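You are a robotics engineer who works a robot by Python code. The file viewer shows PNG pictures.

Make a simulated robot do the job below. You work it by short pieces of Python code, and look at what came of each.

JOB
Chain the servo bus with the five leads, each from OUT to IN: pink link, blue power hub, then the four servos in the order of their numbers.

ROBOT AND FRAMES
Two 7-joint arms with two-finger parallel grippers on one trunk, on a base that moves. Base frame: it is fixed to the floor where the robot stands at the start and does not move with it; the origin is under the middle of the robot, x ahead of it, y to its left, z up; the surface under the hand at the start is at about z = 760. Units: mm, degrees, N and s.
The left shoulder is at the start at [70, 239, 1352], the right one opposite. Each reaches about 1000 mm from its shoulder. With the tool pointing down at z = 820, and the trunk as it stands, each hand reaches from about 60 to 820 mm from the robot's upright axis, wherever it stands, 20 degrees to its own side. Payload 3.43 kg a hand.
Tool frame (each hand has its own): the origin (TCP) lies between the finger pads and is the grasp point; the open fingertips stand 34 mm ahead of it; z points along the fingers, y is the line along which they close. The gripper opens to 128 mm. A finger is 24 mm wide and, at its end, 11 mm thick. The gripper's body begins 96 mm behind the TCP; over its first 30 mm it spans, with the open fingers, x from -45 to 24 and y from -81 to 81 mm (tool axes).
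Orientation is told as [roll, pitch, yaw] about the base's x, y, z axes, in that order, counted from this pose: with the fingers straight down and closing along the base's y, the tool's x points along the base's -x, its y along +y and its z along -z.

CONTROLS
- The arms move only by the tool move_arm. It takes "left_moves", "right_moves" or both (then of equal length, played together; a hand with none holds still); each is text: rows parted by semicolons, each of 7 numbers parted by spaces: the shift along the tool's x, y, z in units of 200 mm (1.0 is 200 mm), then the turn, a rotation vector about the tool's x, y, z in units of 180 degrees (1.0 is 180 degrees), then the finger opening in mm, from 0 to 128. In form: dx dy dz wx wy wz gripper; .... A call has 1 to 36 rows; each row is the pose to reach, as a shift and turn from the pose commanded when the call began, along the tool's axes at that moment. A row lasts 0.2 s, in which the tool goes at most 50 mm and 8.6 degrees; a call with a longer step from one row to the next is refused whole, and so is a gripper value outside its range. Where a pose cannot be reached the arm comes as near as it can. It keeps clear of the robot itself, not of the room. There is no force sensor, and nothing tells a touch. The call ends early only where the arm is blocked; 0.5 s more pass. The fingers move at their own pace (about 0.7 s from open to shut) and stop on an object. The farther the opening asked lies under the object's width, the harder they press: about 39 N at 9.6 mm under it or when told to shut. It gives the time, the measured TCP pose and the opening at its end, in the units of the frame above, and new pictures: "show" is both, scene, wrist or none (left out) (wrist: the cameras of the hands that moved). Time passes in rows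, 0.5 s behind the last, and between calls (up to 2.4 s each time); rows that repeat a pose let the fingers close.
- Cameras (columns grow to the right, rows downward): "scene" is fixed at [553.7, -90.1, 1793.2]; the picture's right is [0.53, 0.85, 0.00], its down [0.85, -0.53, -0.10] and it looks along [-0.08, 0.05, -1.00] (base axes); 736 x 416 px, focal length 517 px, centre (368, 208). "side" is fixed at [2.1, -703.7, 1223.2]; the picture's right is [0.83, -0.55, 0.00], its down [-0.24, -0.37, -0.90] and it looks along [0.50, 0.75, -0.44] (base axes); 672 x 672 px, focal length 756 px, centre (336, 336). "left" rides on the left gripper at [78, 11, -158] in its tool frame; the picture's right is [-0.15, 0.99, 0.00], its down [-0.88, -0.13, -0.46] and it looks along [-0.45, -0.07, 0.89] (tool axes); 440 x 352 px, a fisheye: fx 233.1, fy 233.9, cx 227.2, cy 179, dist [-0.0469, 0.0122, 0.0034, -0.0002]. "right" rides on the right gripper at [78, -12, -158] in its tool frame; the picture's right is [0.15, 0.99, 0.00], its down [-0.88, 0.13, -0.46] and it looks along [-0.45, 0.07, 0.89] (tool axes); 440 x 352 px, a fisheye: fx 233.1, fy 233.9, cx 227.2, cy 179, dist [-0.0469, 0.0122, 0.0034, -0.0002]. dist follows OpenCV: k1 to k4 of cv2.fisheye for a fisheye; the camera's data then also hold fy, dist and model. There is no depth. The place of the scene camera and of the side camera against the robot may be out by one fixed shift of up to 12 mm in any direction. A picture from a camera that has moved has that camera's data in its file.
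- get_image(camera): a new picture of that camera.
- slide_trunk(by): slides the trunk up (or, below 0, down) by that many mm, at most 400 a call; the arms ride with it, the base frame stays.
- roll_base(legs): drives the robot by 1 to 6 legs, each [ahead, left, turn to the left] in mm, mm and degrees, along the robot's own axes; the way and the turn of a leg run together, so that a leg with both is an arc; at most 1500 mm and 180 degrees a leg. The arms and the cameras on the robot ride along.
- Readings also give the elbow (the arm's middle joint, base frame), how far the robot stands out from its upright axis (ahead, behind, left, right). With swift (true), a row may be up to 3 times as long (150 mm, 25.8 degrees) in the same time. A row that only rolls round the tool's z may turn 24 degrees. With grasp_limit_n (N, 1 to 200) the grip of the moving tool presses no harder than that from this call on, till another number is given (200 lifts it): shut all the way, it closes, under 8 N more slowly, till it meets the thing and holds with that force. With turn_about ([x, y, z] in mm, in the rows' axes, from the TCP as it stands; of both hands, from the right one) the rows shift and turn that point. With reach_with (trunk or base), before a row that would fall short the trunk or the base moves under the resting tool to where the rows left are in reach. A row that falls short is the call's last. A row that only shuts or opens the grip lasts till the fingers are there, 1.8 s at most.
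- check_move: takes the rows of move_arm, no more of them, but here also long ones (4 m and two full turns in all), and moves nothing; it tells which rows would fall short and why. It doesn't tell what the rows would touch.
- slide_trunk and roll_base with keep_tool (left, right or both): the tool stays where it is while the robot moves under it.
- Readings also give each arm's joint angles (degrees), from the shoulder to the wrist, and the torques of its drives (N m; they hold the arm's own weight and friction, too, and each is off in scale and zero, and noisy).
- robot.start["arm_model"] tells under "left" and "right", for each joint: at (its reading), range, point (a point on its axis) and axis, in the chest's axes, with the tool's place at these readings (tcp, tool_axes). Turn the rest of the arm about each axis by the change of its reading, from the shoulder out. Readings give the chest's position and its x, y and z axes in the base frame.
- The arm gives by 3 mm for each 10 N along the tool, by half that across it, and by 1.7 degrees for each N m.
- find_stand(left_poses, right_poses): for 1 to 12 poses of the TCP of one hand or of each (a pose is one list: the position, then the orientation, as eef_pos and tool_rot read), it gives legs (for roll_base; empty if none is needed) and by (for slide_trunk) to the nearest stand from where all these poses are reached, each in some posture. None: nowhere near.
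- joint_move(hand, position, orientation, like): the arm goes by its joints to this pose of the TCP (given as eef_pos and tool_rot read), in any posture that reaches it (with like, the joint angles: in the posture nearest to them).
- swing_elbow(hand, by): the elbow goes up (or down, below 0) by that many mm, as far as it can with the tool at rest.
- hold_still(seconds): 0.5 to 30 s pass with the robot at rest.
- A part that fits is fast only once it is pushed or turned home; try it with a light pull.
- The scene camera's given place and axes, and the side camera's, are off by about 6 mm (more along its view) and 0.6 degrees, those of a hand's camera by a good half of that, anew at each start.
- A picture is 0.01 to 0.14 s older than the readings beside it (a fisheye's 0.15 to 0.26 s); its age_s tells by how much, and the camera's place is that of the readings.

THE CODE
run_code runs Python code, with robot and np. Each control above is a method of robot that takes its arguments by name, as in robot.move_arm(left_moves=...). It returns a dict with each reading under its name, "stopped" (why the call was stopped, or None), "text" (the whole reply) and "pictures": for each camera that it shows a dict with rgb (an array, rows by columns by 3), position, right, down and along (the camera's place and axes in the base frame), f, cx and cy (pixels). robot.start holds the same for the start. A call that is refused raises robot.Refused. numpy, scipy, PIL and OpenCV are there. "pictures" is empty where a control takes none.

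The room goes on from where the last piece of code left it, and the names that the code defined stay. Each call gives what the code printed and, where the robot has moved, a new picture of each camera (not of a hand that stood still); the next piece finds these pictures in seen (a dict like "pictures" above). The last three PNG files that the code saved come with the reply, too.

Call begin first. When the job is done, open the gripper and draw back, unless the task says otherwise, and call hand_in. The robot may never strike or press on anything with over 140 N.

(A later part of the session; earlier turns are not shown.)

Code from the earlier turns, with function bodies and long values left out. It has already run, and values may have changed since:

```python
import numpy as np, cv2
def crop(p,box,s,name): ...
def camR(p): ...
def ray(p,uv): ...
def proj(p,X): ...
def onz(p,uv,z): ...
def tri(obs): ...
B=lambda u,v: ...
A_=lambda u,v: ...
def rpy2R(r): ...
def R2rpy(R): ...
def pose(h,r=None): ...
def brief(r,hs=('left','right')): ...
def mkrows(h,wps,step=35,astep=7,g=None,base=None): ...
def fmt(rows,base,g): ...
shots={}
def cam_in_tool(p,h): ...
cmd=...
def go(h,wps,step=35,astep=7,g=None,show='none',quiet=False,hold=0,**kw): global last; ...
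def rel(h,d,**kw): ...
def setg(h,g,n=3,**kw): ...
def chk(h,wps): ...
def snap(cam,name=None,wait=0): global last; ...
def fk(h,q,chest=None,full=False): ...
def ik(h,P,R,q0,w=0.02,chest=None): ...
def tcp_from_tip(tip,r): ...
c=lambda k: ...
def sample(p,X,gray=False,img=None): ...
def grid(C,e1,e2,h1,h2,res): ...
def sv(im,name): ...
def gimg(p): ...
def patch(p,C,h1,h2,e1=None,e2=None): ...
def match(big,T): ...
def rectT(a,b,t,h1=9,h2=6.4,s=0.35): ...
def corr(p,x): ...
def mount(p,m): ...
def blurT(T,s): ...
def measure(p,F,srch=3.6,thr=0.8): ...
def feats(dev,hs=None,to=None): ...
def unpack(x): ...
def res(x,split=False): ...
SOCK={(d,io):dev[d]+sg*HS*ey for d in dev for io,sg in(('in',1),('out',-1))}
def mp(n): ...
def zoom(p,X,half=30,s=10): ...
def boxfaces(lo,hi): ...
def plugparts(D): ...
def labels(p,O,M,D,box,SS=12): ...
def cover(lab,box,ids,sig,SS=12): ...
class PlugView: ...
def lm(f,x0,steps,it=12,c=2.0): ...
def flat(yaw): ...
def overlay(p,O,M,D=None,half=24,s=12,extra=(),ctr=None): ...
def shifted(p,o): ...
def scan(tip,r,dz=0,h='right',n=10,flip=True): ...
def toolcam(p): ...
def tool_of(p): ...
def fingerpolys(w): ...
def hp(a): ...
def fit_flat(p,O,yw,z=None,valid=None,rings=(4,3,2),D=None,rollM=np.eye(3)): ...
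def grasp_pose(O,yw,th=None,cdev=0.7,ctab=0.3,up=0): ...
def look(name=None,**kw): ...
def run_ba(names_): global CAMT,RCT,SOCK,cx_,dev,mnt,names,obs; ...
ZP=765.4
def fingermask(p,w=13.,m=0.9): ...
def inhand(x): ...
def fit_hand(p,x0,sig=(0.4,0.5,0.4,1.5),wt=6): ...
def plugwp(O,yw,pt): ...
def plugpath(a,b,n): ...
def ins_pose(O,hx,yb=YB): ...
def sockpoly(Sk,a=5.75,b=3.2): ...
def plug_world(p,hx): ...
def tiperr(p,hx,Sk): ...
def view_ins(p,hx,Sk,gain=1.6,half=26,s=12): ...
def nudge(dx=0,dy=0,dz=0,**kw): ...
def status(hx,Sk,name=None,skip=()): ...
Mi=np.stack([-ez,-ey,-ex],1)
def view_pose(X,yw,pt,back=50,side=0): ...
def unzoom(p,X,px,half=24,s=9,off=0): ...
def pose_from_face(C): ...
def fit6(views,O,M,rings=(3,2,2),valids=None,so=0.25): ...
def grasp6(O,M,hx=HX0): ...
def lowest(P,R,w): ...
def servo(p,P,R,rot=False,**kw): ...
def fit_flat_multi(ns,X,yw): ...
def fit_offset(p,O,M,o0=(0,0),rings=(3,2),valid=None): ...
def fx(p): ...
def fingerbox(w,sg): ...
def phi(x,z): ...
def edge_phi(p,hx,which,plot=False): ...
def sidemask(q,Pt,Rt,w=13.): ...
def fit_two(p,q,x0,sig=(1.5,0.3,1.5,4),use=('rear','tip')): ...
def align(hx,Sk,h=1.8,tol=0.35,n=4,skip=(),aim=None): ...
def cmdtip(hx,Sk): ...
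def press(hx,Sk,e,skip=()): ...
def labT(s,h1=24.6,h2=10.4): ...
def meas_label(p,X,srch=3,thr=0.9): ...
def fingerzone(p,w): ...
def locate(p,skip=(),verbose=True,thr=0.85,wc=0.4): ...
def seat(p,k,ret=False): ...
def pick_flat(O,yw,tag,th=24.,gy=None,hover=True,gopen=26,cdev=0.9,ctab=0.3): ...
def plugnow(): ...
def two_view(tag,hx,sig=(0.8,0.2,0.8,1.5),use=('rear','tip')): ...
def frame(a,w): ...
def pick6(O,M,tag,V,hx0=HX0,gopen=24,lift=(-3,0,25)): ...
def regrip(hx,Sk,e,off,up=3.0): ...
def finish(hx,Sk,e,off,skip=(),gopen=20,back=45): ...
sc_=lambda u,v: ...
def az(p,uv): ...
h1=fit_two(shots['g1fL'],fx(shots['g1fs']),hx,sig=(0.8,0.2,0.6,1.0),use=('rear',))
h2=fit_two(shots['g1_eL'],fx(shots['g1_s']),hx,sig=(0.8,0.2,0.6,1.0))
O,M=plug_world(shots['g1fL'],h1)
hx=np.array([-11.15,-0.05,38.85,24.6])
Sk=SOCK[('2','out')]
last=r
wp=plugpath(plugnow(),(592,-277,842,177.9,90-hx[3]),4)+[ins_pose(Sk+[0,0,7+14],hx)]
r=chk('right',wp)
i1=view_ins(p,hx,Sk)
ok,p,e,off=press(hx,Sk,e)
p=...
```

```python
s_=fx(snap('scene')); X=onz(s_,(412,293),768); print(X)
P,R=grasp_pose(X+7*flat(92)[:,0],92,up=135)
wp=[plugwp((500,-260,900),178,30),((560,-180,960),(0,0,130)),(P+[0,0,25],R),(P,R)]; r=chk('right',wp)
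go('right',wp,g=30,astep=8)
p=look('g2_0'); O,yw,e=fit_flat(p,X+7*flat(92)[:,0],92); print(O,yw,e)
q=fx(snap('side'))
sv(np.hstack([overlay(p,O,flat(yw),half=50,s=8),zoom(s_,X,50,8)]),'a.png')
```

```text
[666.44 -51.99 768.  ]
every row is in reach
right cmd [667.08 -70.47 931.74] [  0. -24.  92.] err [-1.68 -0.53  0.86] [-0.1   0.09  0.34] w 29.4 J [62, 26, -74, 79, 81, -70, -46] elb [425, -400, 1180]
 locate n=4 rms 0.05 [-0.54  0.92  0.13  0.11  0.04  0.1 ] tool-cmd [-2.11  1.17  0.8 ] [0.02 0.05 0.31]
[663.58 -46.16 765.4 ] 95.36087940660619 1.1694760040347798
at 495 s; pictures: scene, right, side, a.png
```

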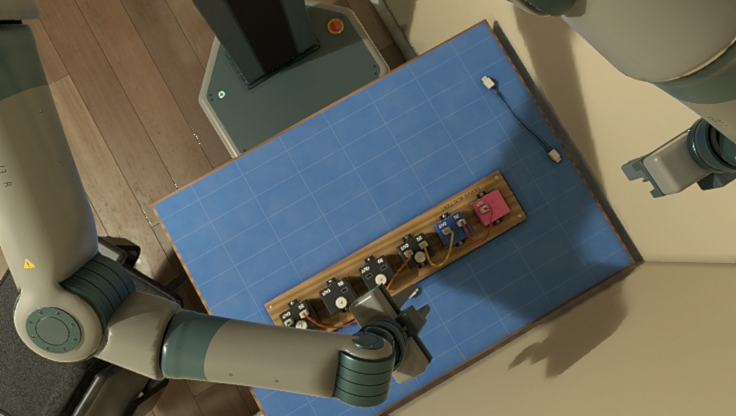

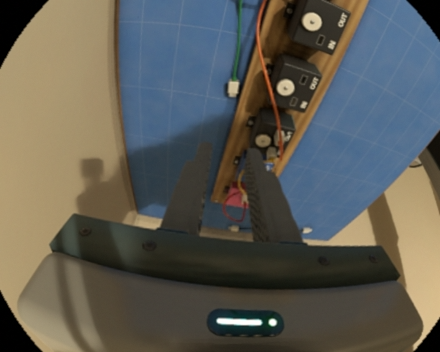

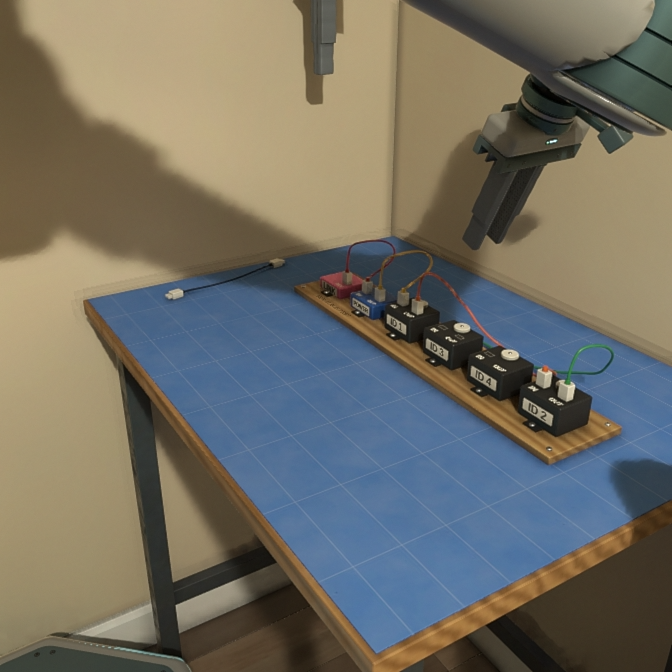

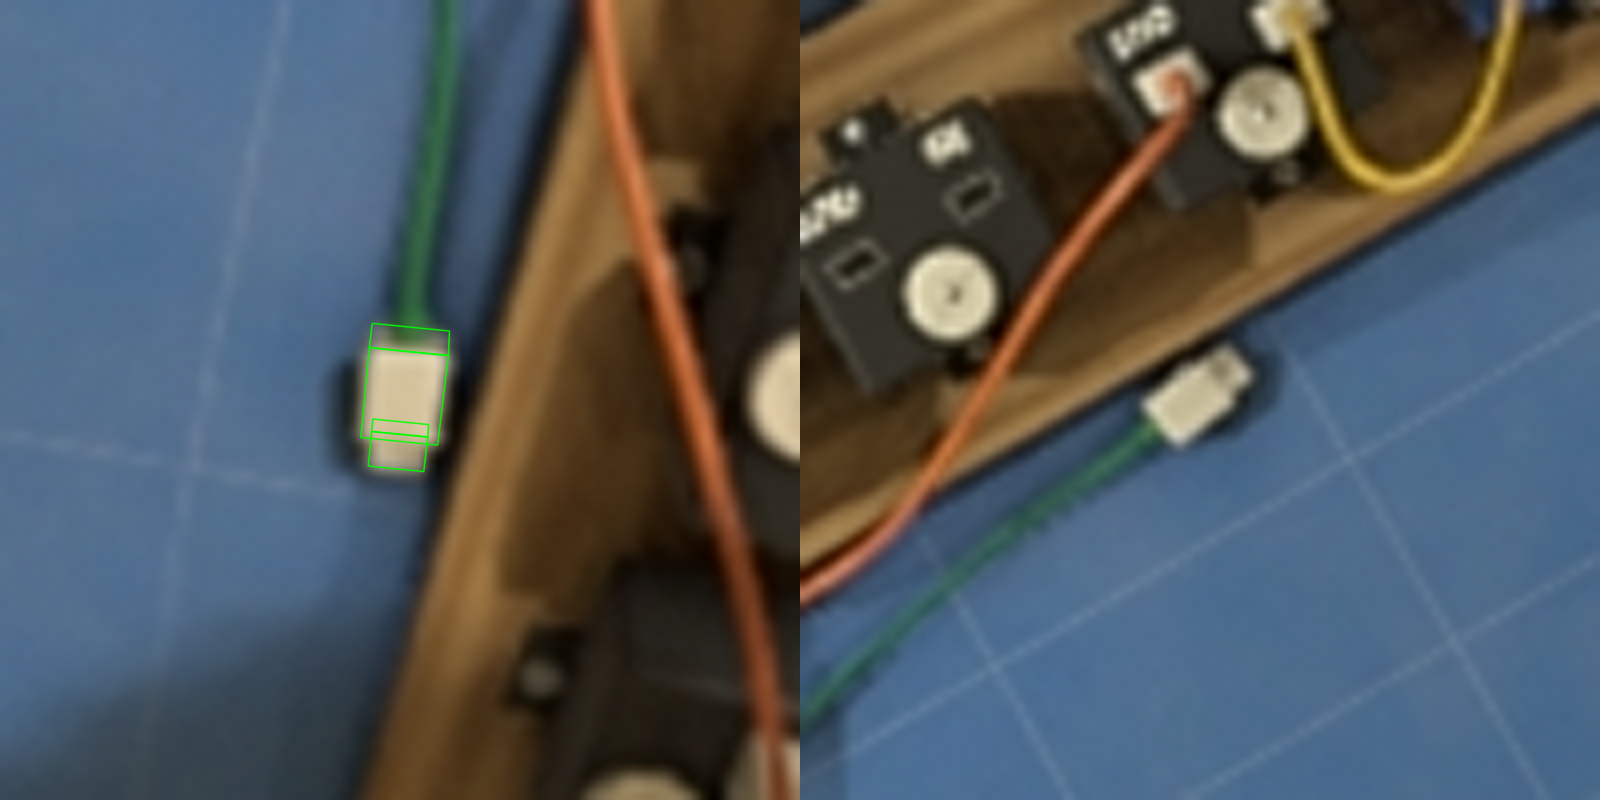

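```python
C=O-9*flat(yw)[:,0]; R=rpy2R((0,0,90)); P=np.array([C[0]+5,C[1],770.2+34])
servo(p,P+[0,0,100],R,g=0,step=15); rel('right',(0,0,-85),step=15)
p=look('g2_1'); Pt,Rt=tool_of(p); print(Pt-P)
servo(p,P+[0,0,2],R,step=4); print(last['right_joint torques'])
for i in range(2):
    rel('right',(0,0,-1.7),step=1); p=look(verbose=False,wc=0); print(tool_of(p)[0]-P,last['right_joint torques'])
rel('right',(45,0,0),step=3); rel('right',(0,0,40),step=8)
setg('right',30,2,quiet=True)
p=look('g2_2'); sv(zoom(p,C+[30,0,0],50,8),'a.png')
```

```text
right cmd [671.53 -56.3  903.4 ] [ 0.  0. 90.] err [-1.33  1.   -1.  ] [0.1 0.1 0.1] w 0.0 J [67, 15, -86, 72, 69, -81, -33] elb [462, -318, 1205]
right cmd [671.53 -56.3  818.4 ] [ 0.  0. 90.] err [-2.33  0.7  -0.6 ] [-0.1 -0.2  0. ] w 0.0 J [61, 11, -87, 61, 66, -74, -38] elb [445, -289, 1159]
 locate n=7 rms 0.06 [-0.15  0.2  -0.8   0.05  0.01  0.05] tool-cmd [-1.75  0.32 -1.29] [-0.02 -0.09  0.08]
[ 0.36 -0.85 12.91]
right cmd [671.17 -55.44 807.49] [ 0.  0. 90.] err [-2.07  0.34 -0.19] [-0.1 -0.2  0.1] w 0.0 J [60, 11, -87, 60, 65, -73, -38] elb [442, -285, 1153]
[27.57, -1.37, 8.08, 2.54, -0.16, -0.09, 0.18]
right cmd [671.17 -55.44 805.79] [ 0.  0. 90.] err [-0.97  0.84 -0.19] [-0.1 -0.2  0.1] w 0.0 J [60, 10, -87, 59, 65, -73, -38] elb [441, -287, 1156]
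[0.64 1.01 1.09] [28.07, -1.44, 8.36, 2.35, -0.12, -0.13, 0.1]
right cmd [671.17 -55.44 804.09] [ 0.  0. 90.] err [-2.27 -0.86  0.21] [-0.1 -0.2  0.1] w 0.0 J [60, 10, -87, 59, 65, -73, -39] elb [440, -286, 1150]
[ 0.6  0.6 -0.5] [27.03, -1.84, 7.47, 2.0, -0.06, -0.13, 0.17]
right cmd [716.17 -55.44 804.09] [ 0.  0. 90.] err [-0.17 -0.16 -0.69] [-0.1 -0.1  0. ] w 0.0 J [62, 4, -84, 42, 68, -71, -50] elb [450, -235, 1164]
right cmd [716.17 -55.44 844.09] [ 0.  0. 90.] err [ 0.73 -0.56 -0.79] [-0.1 -0.3  0. ] w 0.0 J [65, 7, -86, 50, 69, -75, -45] elb [460, -260, 1182]
 locate n=4 rms 0.03 [ 0.25  0.12 -0.27  0.04 -0.03  0.05] tool-cmd [ 0.38  0.47 -0.22] [-0.03 -0.15  0.11]
at 509 s; pictures: scene, right, side, a.png
```

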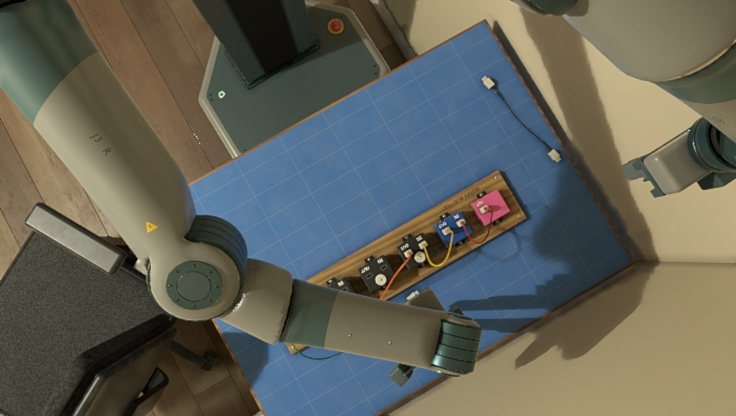

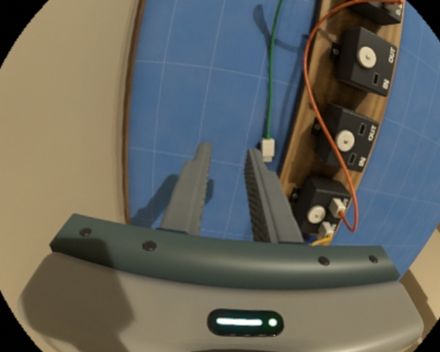

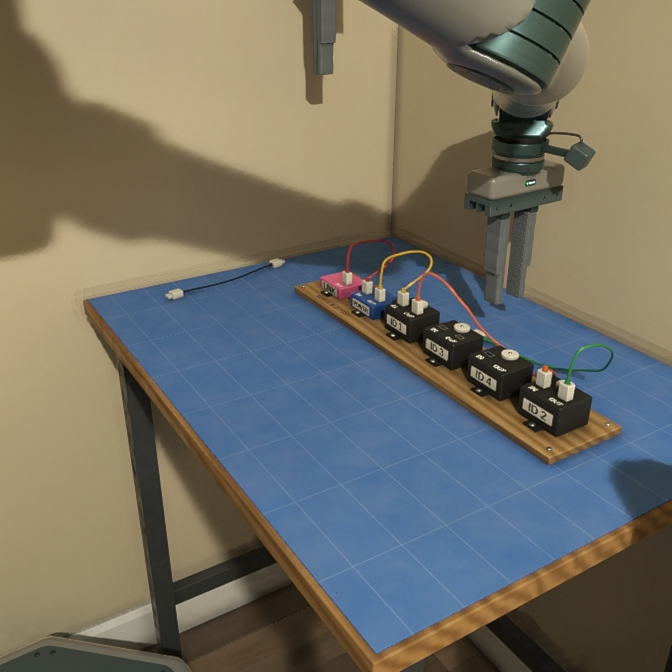

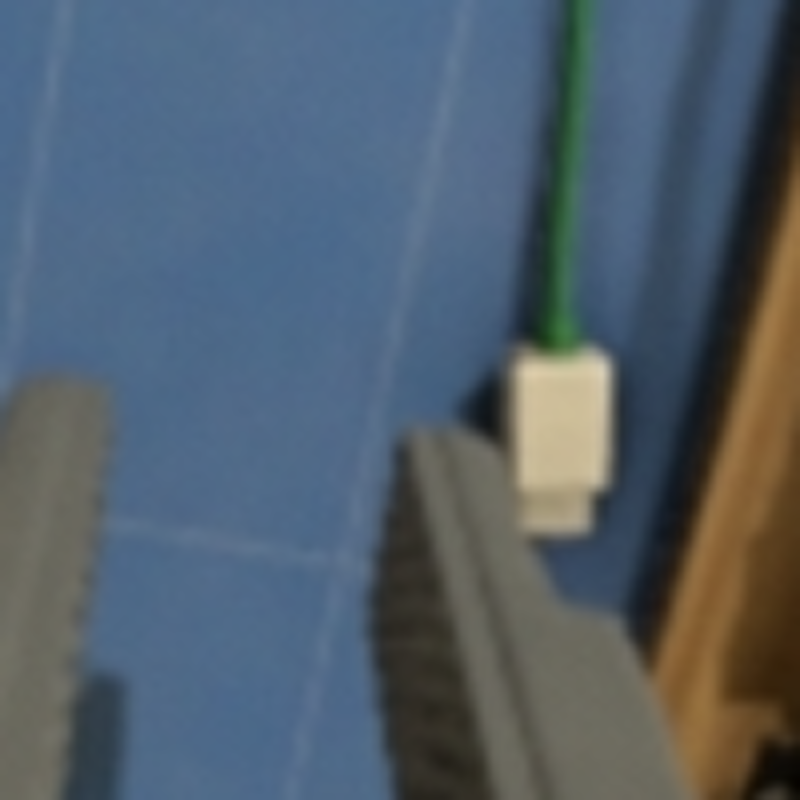

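```python
rel('right',(-40,0,0),step=15,quiet=True)
p=look('g2_3'); O,yw,e=fit_flat(p,O+[8,0,0],97); print(O,yw,e)
C=O-9*flat(yw)[:,0]; P=np.array([C[0],C[1],770.2+34])
servo(p,P+[0,0,10],R,g=0,step=8,hold=2)
p=look(verbose=False); servo(p,P+[0,0,1],R,step=3)
rel('right',(0,0,-1.6),step=1); rel('right',(0,0,-1.6),step=1); p=look(verbose=False,wc=0); print(tool_of(p)[0]-P,last['right_joint torques'])
rel('right',(35,0,0),step=3); rel('right',(0,0,40),step=8)
setg('right',30,2,quiet=True)
p=look('g2_4'); sv(zoom(p,C+[25,0,0],50,8),'a.png')
```

```text
locate n=7 rms 0.03 [-0.2   0.5  -0.11  0.05  0.01  0.02] tool-cmd [-0.69  0.96 -0.45] [-0.01 -0.12  0.09]
[672.22 -47.42 765.4 ] 98.82615941365597 1.2936735924412464
right cmd [674.3  -57.27 814.65] [ 0.  0. 90.] err [-0.3  -1.03 -1.25] [-0.1 -0.1  0. ] w 0.2 J [61, 11, -86, 60, 66, -74, -39] elb [444, -286, 1157]
right cmd [674.37 -56.18 806.01] [ 0.  0. 90.] err [ 0.23 -0.52 -0.71] [-0.1 -0.1  0. ] w 0.2 J [60, 10, -87, 58, 66, -73, -39] elb [443, -280, 1151]
right cmd [674.37 -56.18 804.41] [ 0.  0. 90.] err [-1.37 -0.82  0.19] [-0.1 -0.1  0. ] w 0.2 J [60, 10, -87, 58, 65, -73, -39] elb [443, -285, 1152]
right cmd [674.37 -56.18 802.81] [ 0.  0. 90.] err [ 0.43 -0.82  1.09] [-0.1 -0.1  0.1] w 0.2 J [60, 10, -87, 58, 65, -73, -40] elb [443, -282, 1156]
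[ 0.23  1.12 -0.65] [27.03, -1.9, 7.41, 1.82, -0.05, 0.01, 0.11]
right cmd [709.37 -56.18 802.81] [ 0.  0. 90.] err [-2.07 -0.22  3.09] [-0.1 -0.1 -0.1] w 0.2 J [62, 5, -85, 45, 67, -72, -48] elb [448, -245, 1162]
right cmd [709.37 -56.18 842.81] [ 0.  0. 90.] err [0.23 0.38 1.09] [-0.2 -0.2  0.1] w 0.2 J [65, 8, -86, 53, 69, -75, -44] elb [460, -267, 1183]
 locate n=4 rms 0.04 [-0.28  0.09 -0.8   0.06 -0.01  0.07] tool-cmd [-0.58  0.04 -0.87] [-0.07 -0.07  0.11]
at 521 s; pictures: scene, right, side, a.png
```

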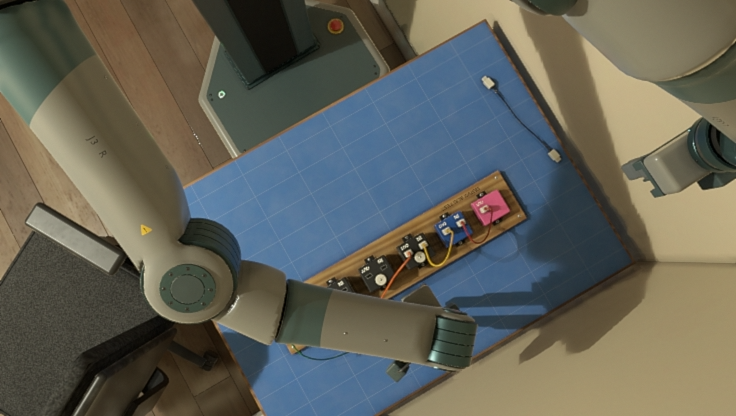

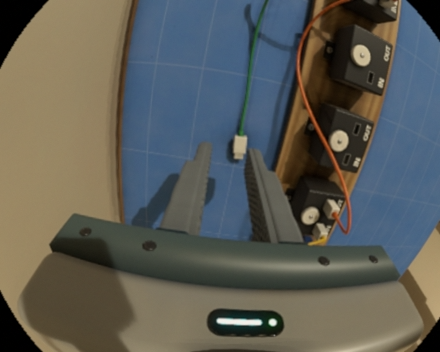

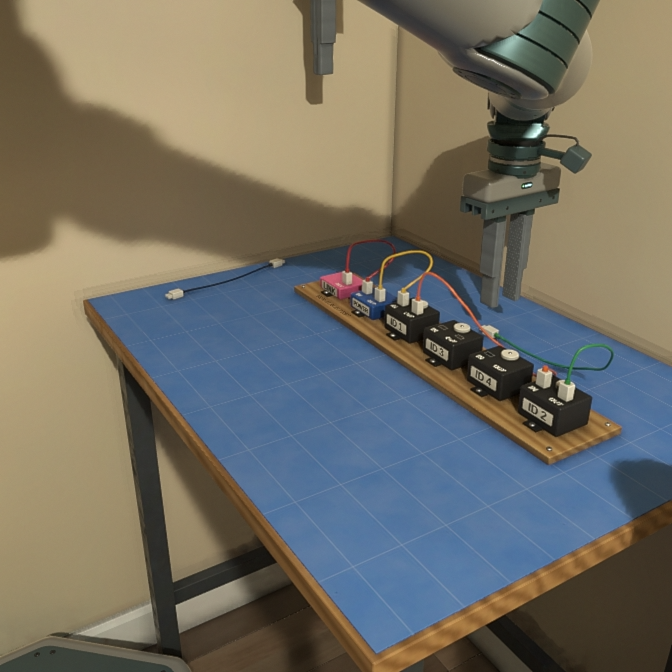

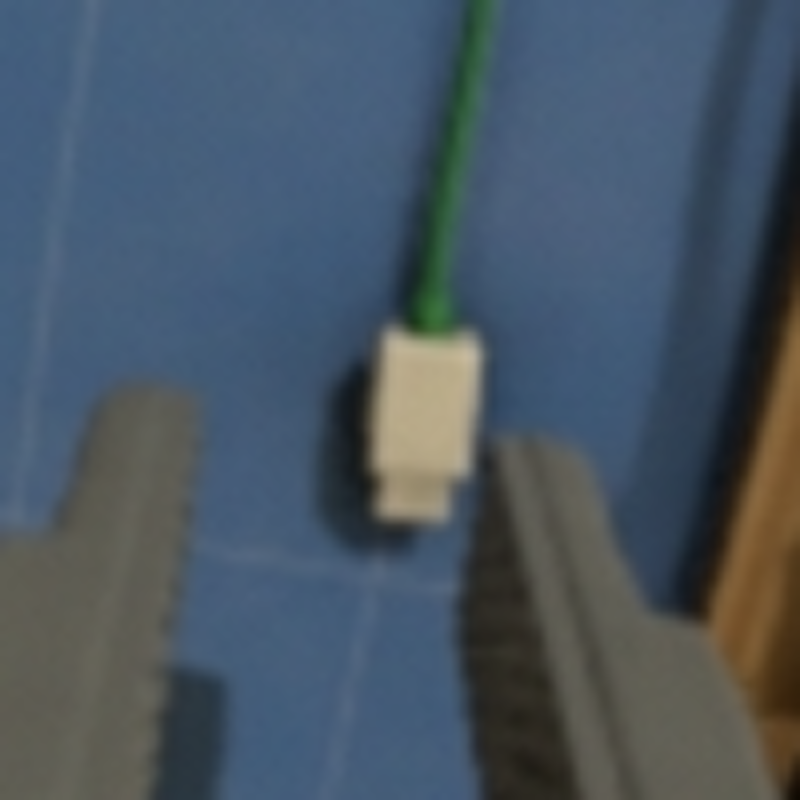

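```python
O,yw,e=fit_flat(p,O+[24,0,0],93); print(O,yw,e)
go('right',[grasp_pose(O,yw,up=55)],step=15,astep=6)
hx=pick_flat(O,yw,'g2')
```

```text
[695.4  -47.71 765.4 ] 93.60352703028505 0.8694854953149772
right cmd [697.   -73.15 851.74] [  0.  -24.   93.6] err [ 0.4   0.25 -0.14] [-0.29 -0.11 -0.14] w 30.1 J [58, 20, -74, 61, 82, -66, -60] elb [426, -353, 1150]
right cmd [697.   -73.15 831.74] [  0.  -24.   93.6] err [-0.5  -0.45 -0.34] [-0.31  0.07 -0.16] w 32.5 J [57, 18, -74, 58, 82, -65, -63] elb [421, -342, 1142]
 locate n=5 rms 0.06 [-0.25  0.68 -0.4   0.06  0.01  0.05] tool-cmd [-1.29  0.73 -0.5 ] [-0.07  0.03 -0.02]
plug [695.17 -46.82 765.4 ] 93.40936408388036 1.0158837979717612
right cmd [697.99 -73.2  801.24] [ -0.   -24.    93.41] err [-0.99  0.4  -0.74] [-0.21  0.17  0.07] w 26.5 J [55, 16, -73, 51, 82, -63, -67] elb [422, -326, 1127]
 locate n=4 rms 0.08 [ 0.27  0.46 -0.29  0.12 -0.    0.05] tool-cmd [-0.42  0.48 -0.4 ] [-0.02  0.1   0.1 ]
plug [694.91 -44.82 765.4 ] 93.18439314520606 2.480249519159298
right cmd [696.75 -70.95 797.14] [ -0.   -24.    93.18] err [-0.05 -0.95  0.56] [-0.2   0.08  0.26] w 22.6 J [55, 16, -74, 51, 83, -62, -67] elb [421, -325, 1127]
 locate n=4 rms 0.08 [ 0.63  0.52 -0.59  0.17 -0.02  0.04] tool-cmd [-0.11  0.66  0.22] [0.09 0.03 0.2 ]
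plug [694.82 -42.93 765.4 ] 93.36060765588353 2.5156085130249277 target-tool [-0.32  1.71 -0.63]
right cmd [696.43 -69.24 796.52] [  0.   -24.    93.36] err [ 0.37 -0.76 -0.12] [-0.28 -0.38 -0.02] w 11.7 J [55, 16, -74, 51, 83, -62, -67] elb [421, -326, 1128]
 locate n=4 rms 0.07 [ 0.43  0.41 -0.41  0.07 -0.01  0.03] tool-cmd [ 0.06  0.32 -0.  ] [-0.1  -0.18  0.08]
hand prior [-11.21  -0.05  38.99  23.89]
 locate n=5 rms 0.08 [-0.03  0.8  -0.68  0.07 -0.    0.08] tool-cmd [-0.88  0.65 -0.38] [-0.12 -0.15  0.12]
fit_two [-7.44 -0.05 39.09 23.13  0.    0.  ] edges {'rear': array([-18.47, -18.86,  55.56]), 'tip': array([-24.71, -24.85,  70.88])} [-1.9   0.92  6.29  0.    0.23 -1.08  0.    0.  ]
at 531 s; pictures: scene, right, side, a.png
```

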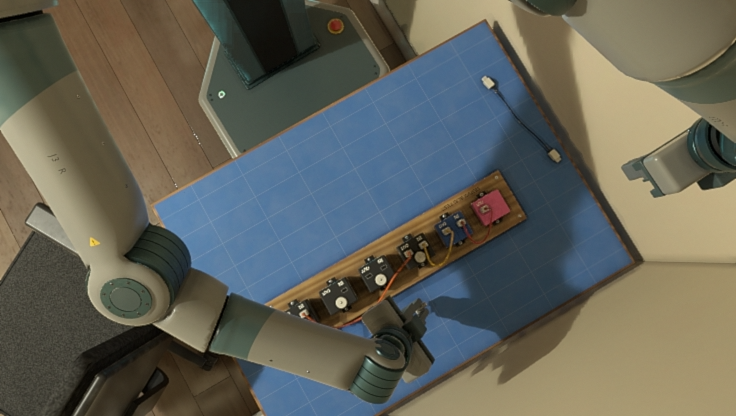

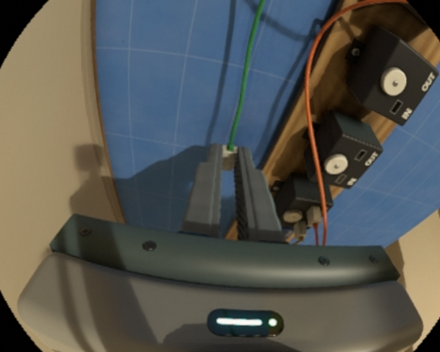

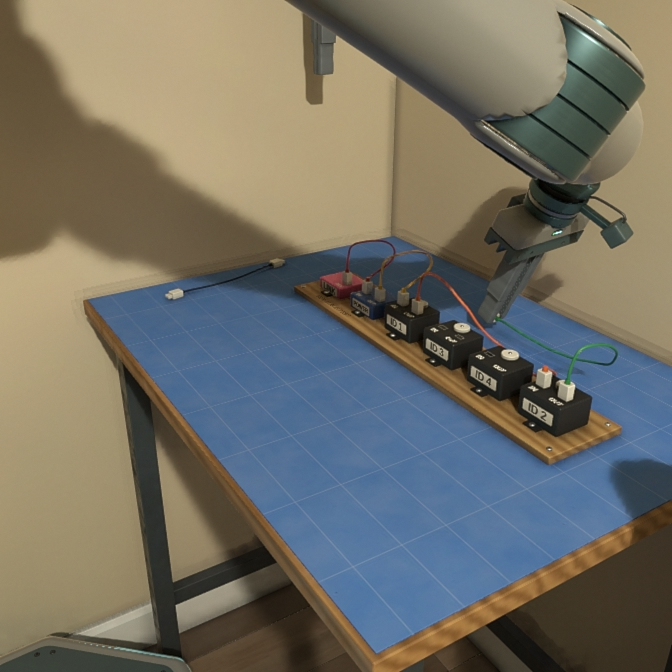

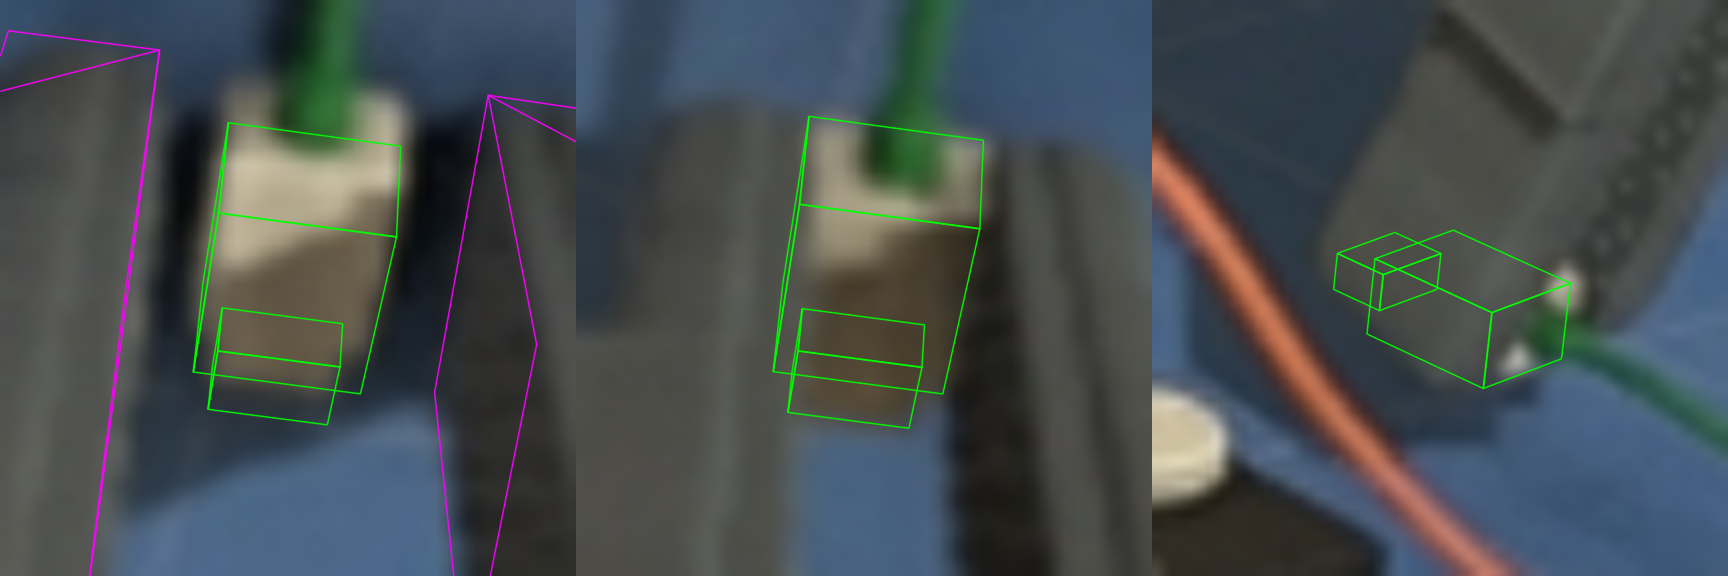

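```python
rel('right',(0,0,-25),step=6)
setg('right',20,3,quiet=True)
a_=flat(93.4)[:,0]
p=look('g2r0'); P,R=grasp_pose(np.array([695.1,-47.1,ZP]),93.4,cdev=1.0); print(P-tool_of(p)[0])
rel('right',(0,0,1.5),quiet=True); rel('right',(P-tool_of(p)[0])*[1,1,0],step=3,quiet=True); rel('right',(0,0,-1.5),quiet=True)
setg('right',16,2,quiet=True); setg('right',0,4)
p=look('g2r1'); Pt,Rt=tool_of(p); h0=np.r_[Rt.T@(np.array([695.1,-47.1,ZP])-Pt),24]; h0[1]=-0.05; print(h0)
rel('right',(0,0,25),step=8,quiet=True)
p=look('g2r2'); hx=fit_two(p,None,h0,sig=(1.2,0.2,0.5,0.7))
sv(overlay(toolcam(p),*inhand(hx),half=24),'a.png')
```

```text
right cmd [696.43 -69.24 796.52] [  0.   -24.    93.36] err [-0.93  1.84  0.88] [-0.28 -0.29  0.02] w 11.7 J [55, 16, -74, 51, 82, -62, -67] elb [416, -322, 1130]
 locate n=4 rms 0.07 [ 0.2   0.29 -0.29  0.11  0.    0.07] tool-cmd [-0.65  0.93 -0.35] [-0.11 -0.12  0.1 ]
[ 0.85 -4.54  0.58]
right cmd [697.28 -73.78 796.52] [  0.   -24.    93.36] err [-0.88 -0.02 -0.42] [-0.29 -0.11 -0.  ] w 11.8 J [55, 16, -73, 51, 82, -62, -68] elb [419, -324, 1126]
 locate n=4 rms 0.09 [ 0.12  0.39 -0.2   0.12  0.01  0.07] tool-cmd [-0.75  0.75 -0.46] [-0.06 -0.01  0.1 ]
[-11.29  -0.05  38.55  24.  ]
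 locate n=5 rms 0.05 [ 0.73  0.04 -0.15  0.08 -0.01  0.04] tool-cmd [ 0.28  0.69 -0.38] [-0.06 -0.02  0.14]
fit_two [-11.69  -0.05  38.56  24.13   0.     0.  ] edges {'rear': array([-19.79, -19.76,  32.39]), 'tip': array([-25.71, -25.66,  68.94])} [ 0.22 -0.19 -0.33  0.    0.01  0.18  0.    0.  ]
at 541 s; pictures: scene, right, side, a.png
```

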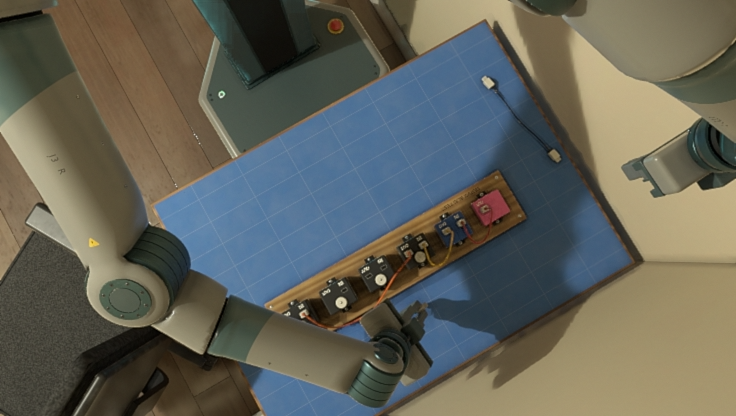

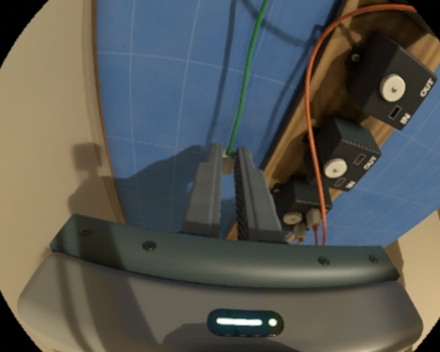

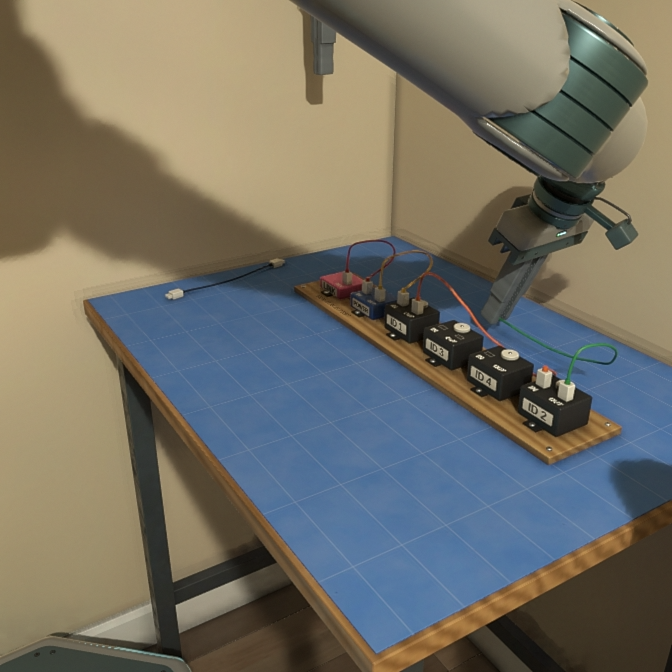

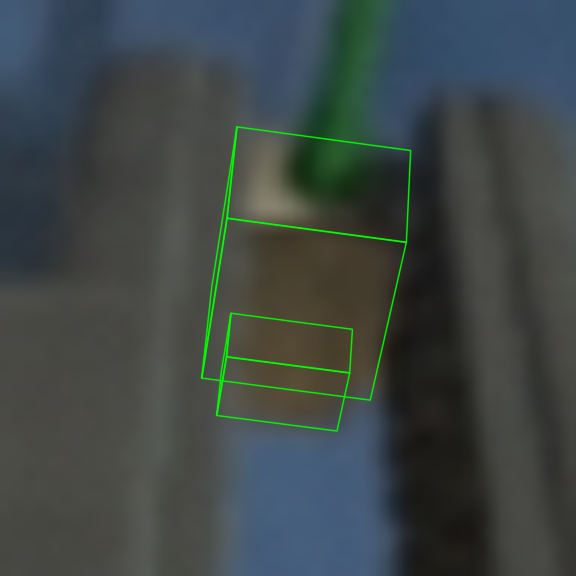

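```python
names=['go','rel','setg','chk','snap','fx','look','tool_of','servo','plugnow','plugwp','plugpath','two_view','ins_pose','align','press','regrip','finish','status','nudge','view_ins','seat','pick_flat','grasp_pose','fit_flat','fit6','pick6','view_pose','scan','overlay','zoom','sv','crop','flat','frame','onz','tri','proj']
names=['go','rel','setg','chk','snap','fx','look','tool_of','servo','plugnow','plugwp','plugpath','two_view','ins_pose','align']
names=['press','regrip','finish','tiperr','inhand','plug_world','fit_two']
for k in SOCK: print(k,SOCK[k])
sc=fx(snap('scene')); sd=fx(snap('side'))
sv(cv2.resize(sc['rgb'],None,fx=2,fy=2,interpolation=cv2.INTER_CUBIC),'a.png')
sv(zoom(sd,np.array([600,-60,820.]),100,6),'b.png')
```

```text
('link', 'in') [602.31 182.06 788.7 ]
('link', 'out') [601.13 150.01 788.7 ]
('pw', 'in') [599.17  96.93 792.61]
('pw', 'out') [597.99  64.88 792.61]
('1', 'in') [596.02  11.8  806.74]
('1', 'out') [594.85 -20.25 806.74]
('3', 'in') [592.88 -73.29 806.78]
('3', 'out') [ 591.71 -105.34  806.78]
('4', 'in') [ 589.75 -158.38  806.8 ]
('4', 'out') [ 588.58 -190.44  806.8 ]
('2', 'in') [ 586.59 -243.43  806.85]
('2', 'out') [ 585.42 -275.48  806.85]
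at 541 s; pictures: a.png, b.png
```

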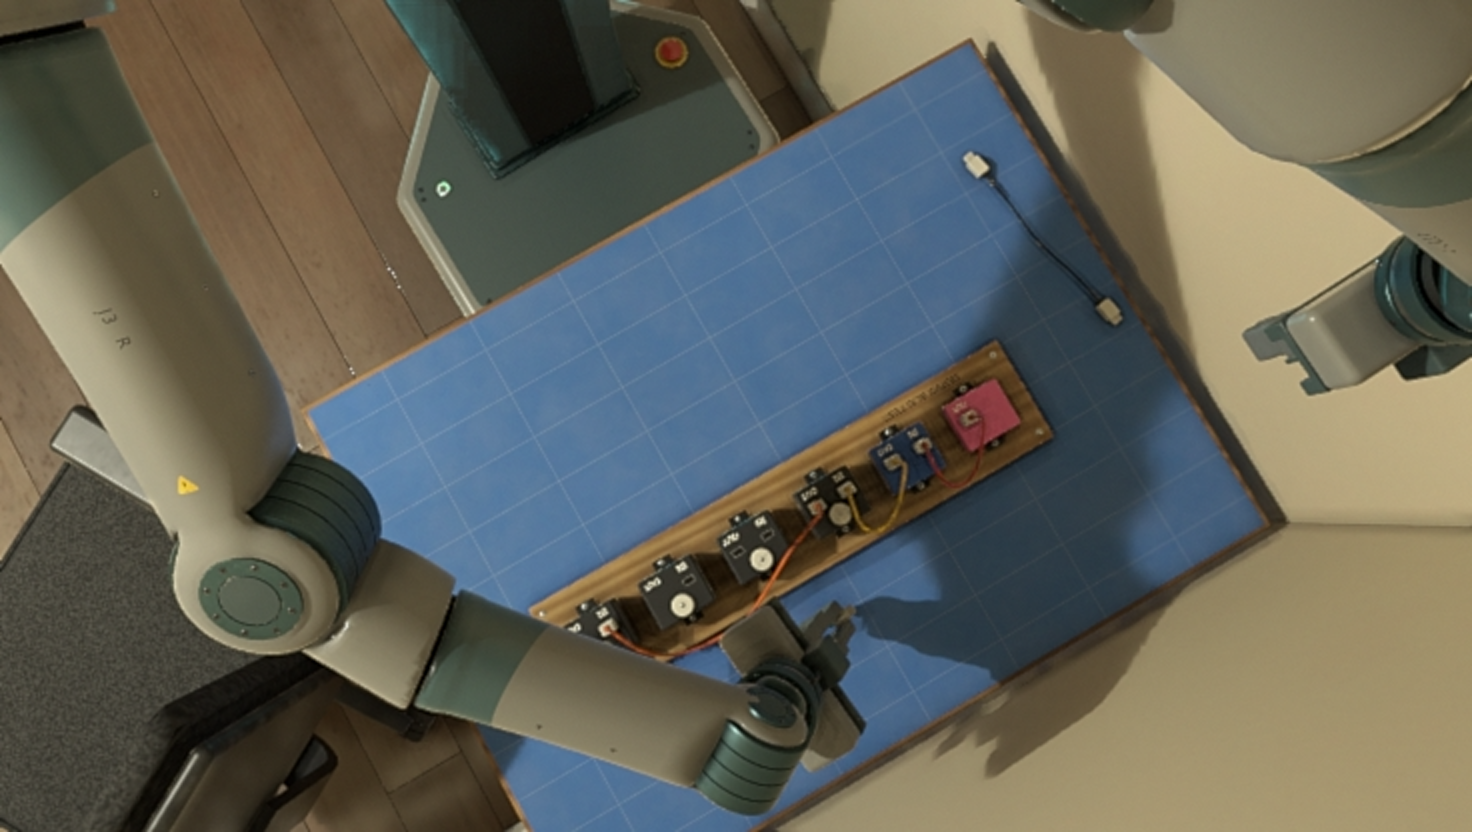

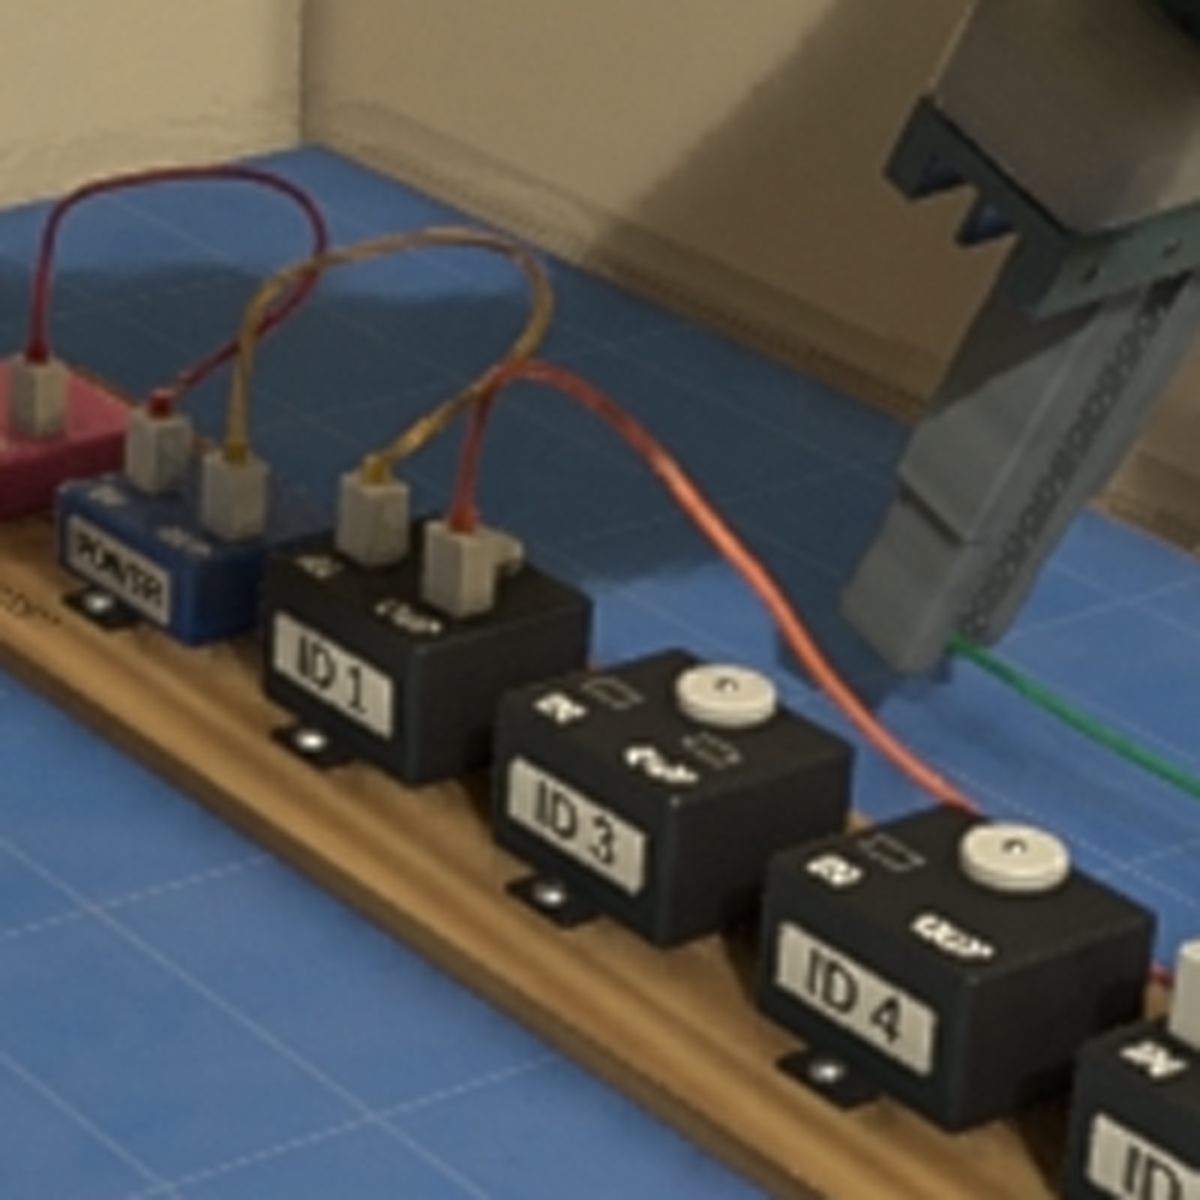

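```python
sv(cv2.resize(sd['rgb'],None,fx=2,fy=2,interpolation=cv2.INTER_CUBIC),'a.png')
p=snap('right')
sv(cv2.resize(p['rgb'],None,fx=3,fy=3,interpolation=cv2.INTER_CUBIC),'b.png')
print(plugnow(), np.round(last['right_joint angles']))
```

```text
[695.79 -47.46 791.05  93.36 -24.  ] [ 57.  18. -74.  55.  83. -64. -64.]
at 541 s; pictures: a.png, b.png
```

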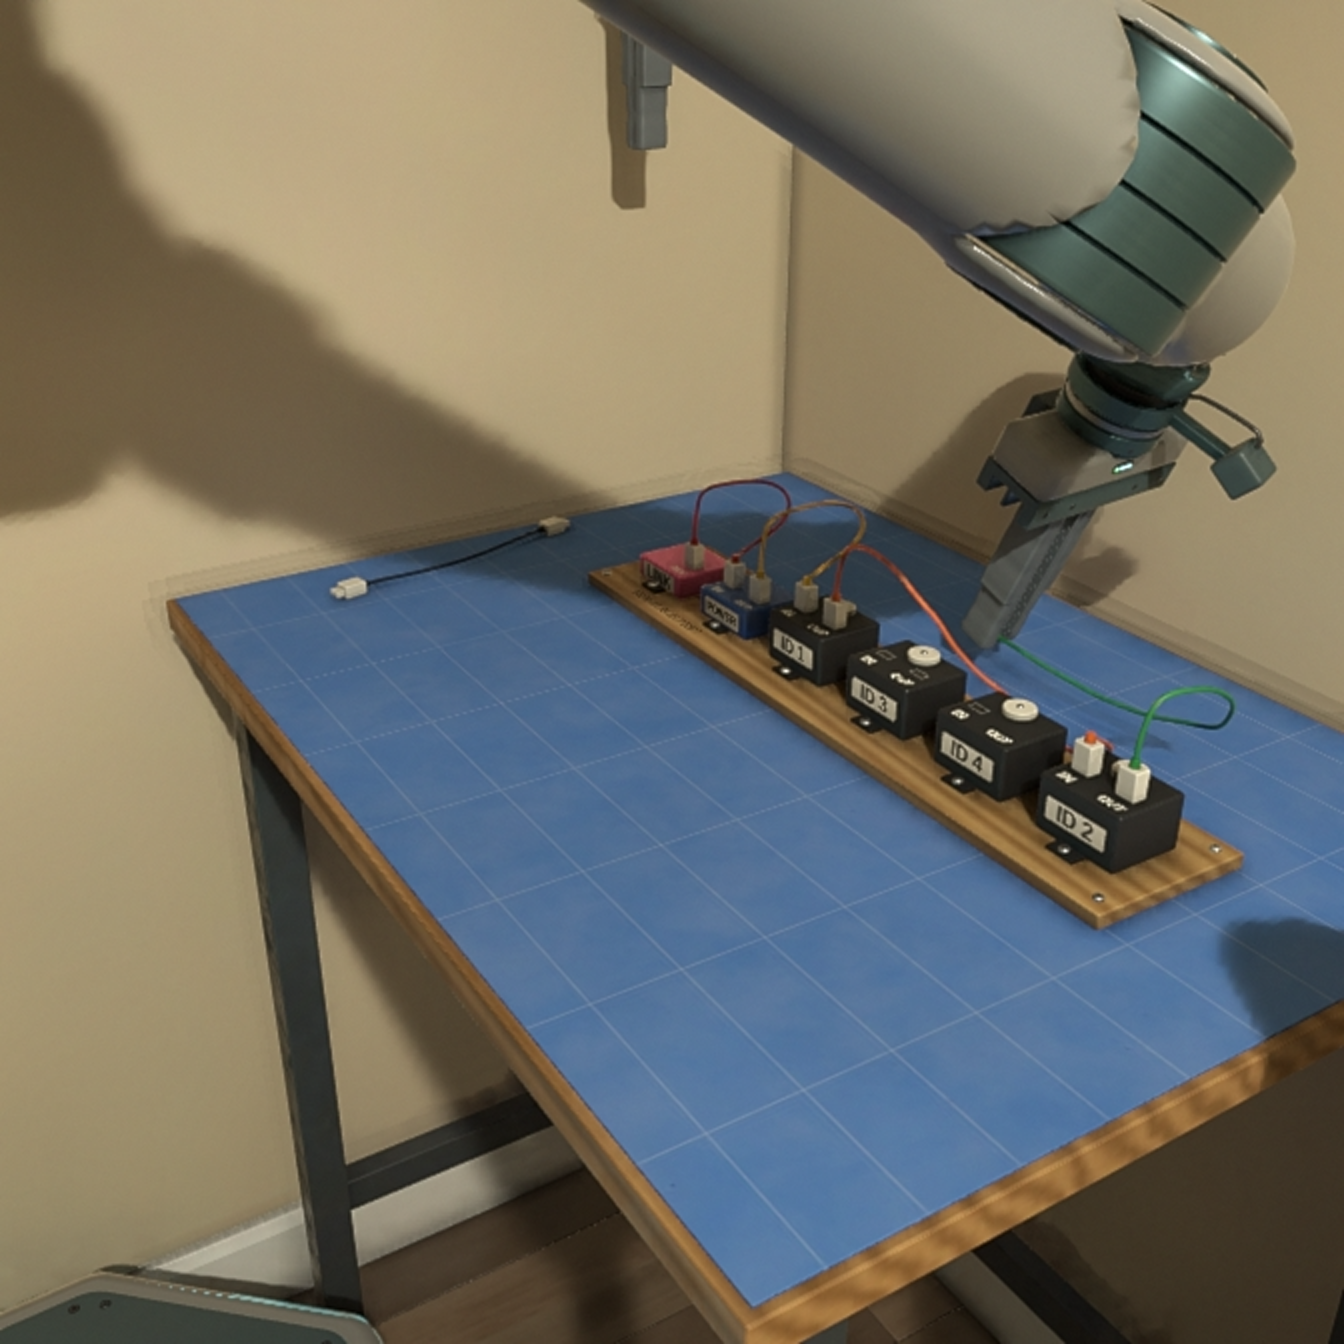

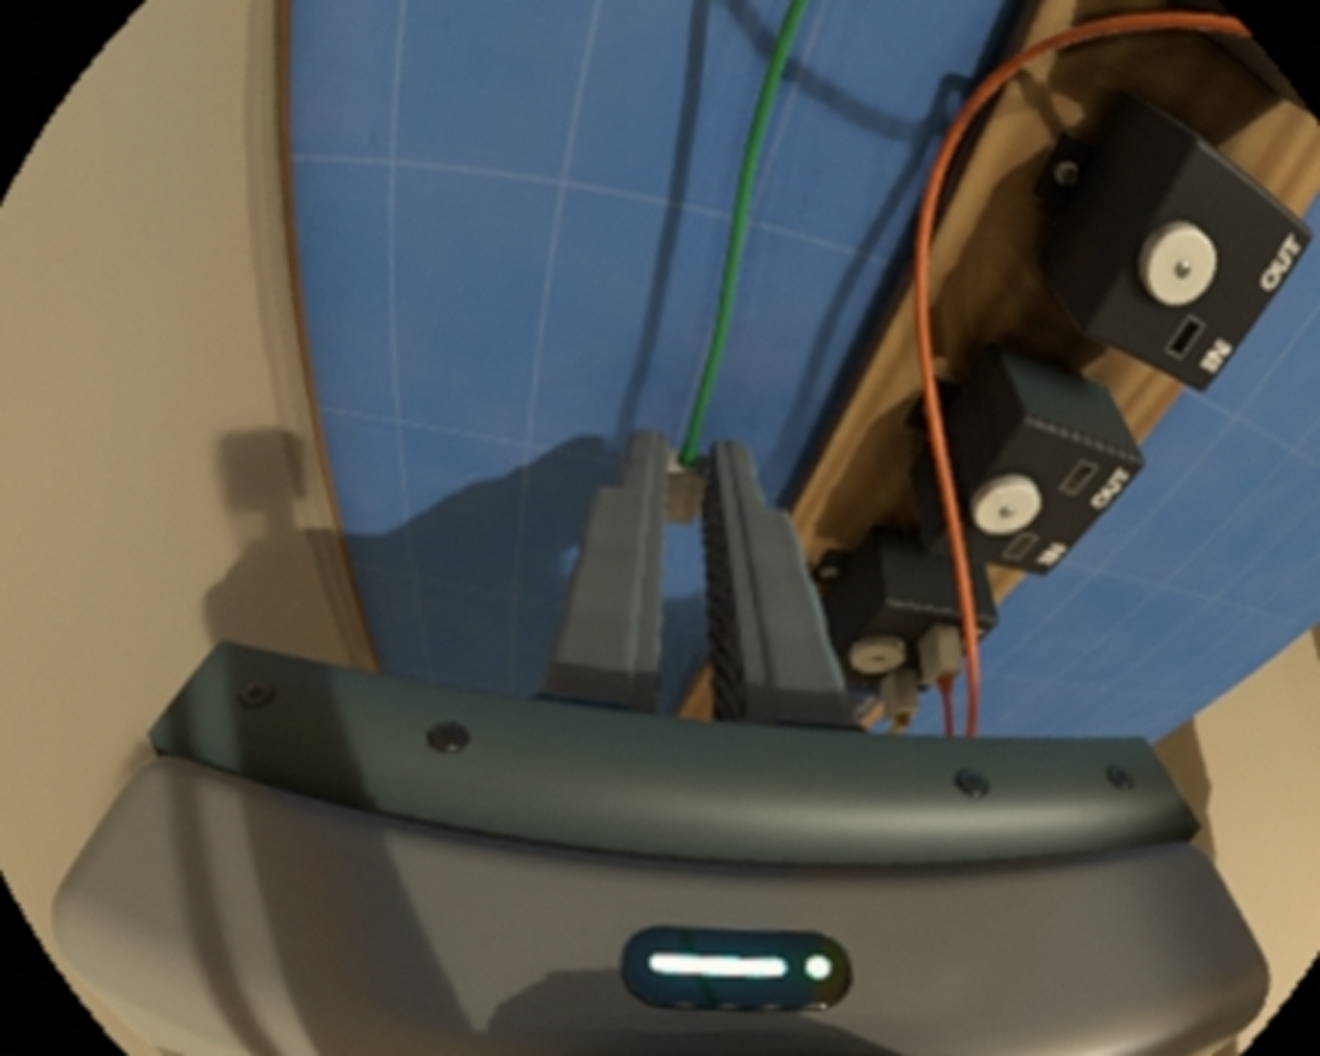

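```python
a=plugnow()
w=plugpath(a,(692,-75,860,100,-20),2)+plugpath((692,-75,860,100,-20),(670,-105,915,120,-15),2)+plugpath((670,-105,915,120,-15),(600,-110,925,155,-5),3)
r=chk('right',w)
if 'every row' in r['text']:
    go('right',w,step=20,astep=6)
    sd=fx(snap('side',wait=0.5)); sv(zoom(sd,np.array([600,-130,850.]),100,6),'a.png')
```

```text
every row is in reach
right cmd [ 613.58 -116.39  962.39] [  0.  -5. 155.] err [-0.38  1.09 -0.19] [0.22 0.01 0.08] w 11.8 J [71, 28, -85, 90, 78, -86, -93] elb [444, -408, 1235]
at 545 s; pictures: scene, right, side, a.png
```

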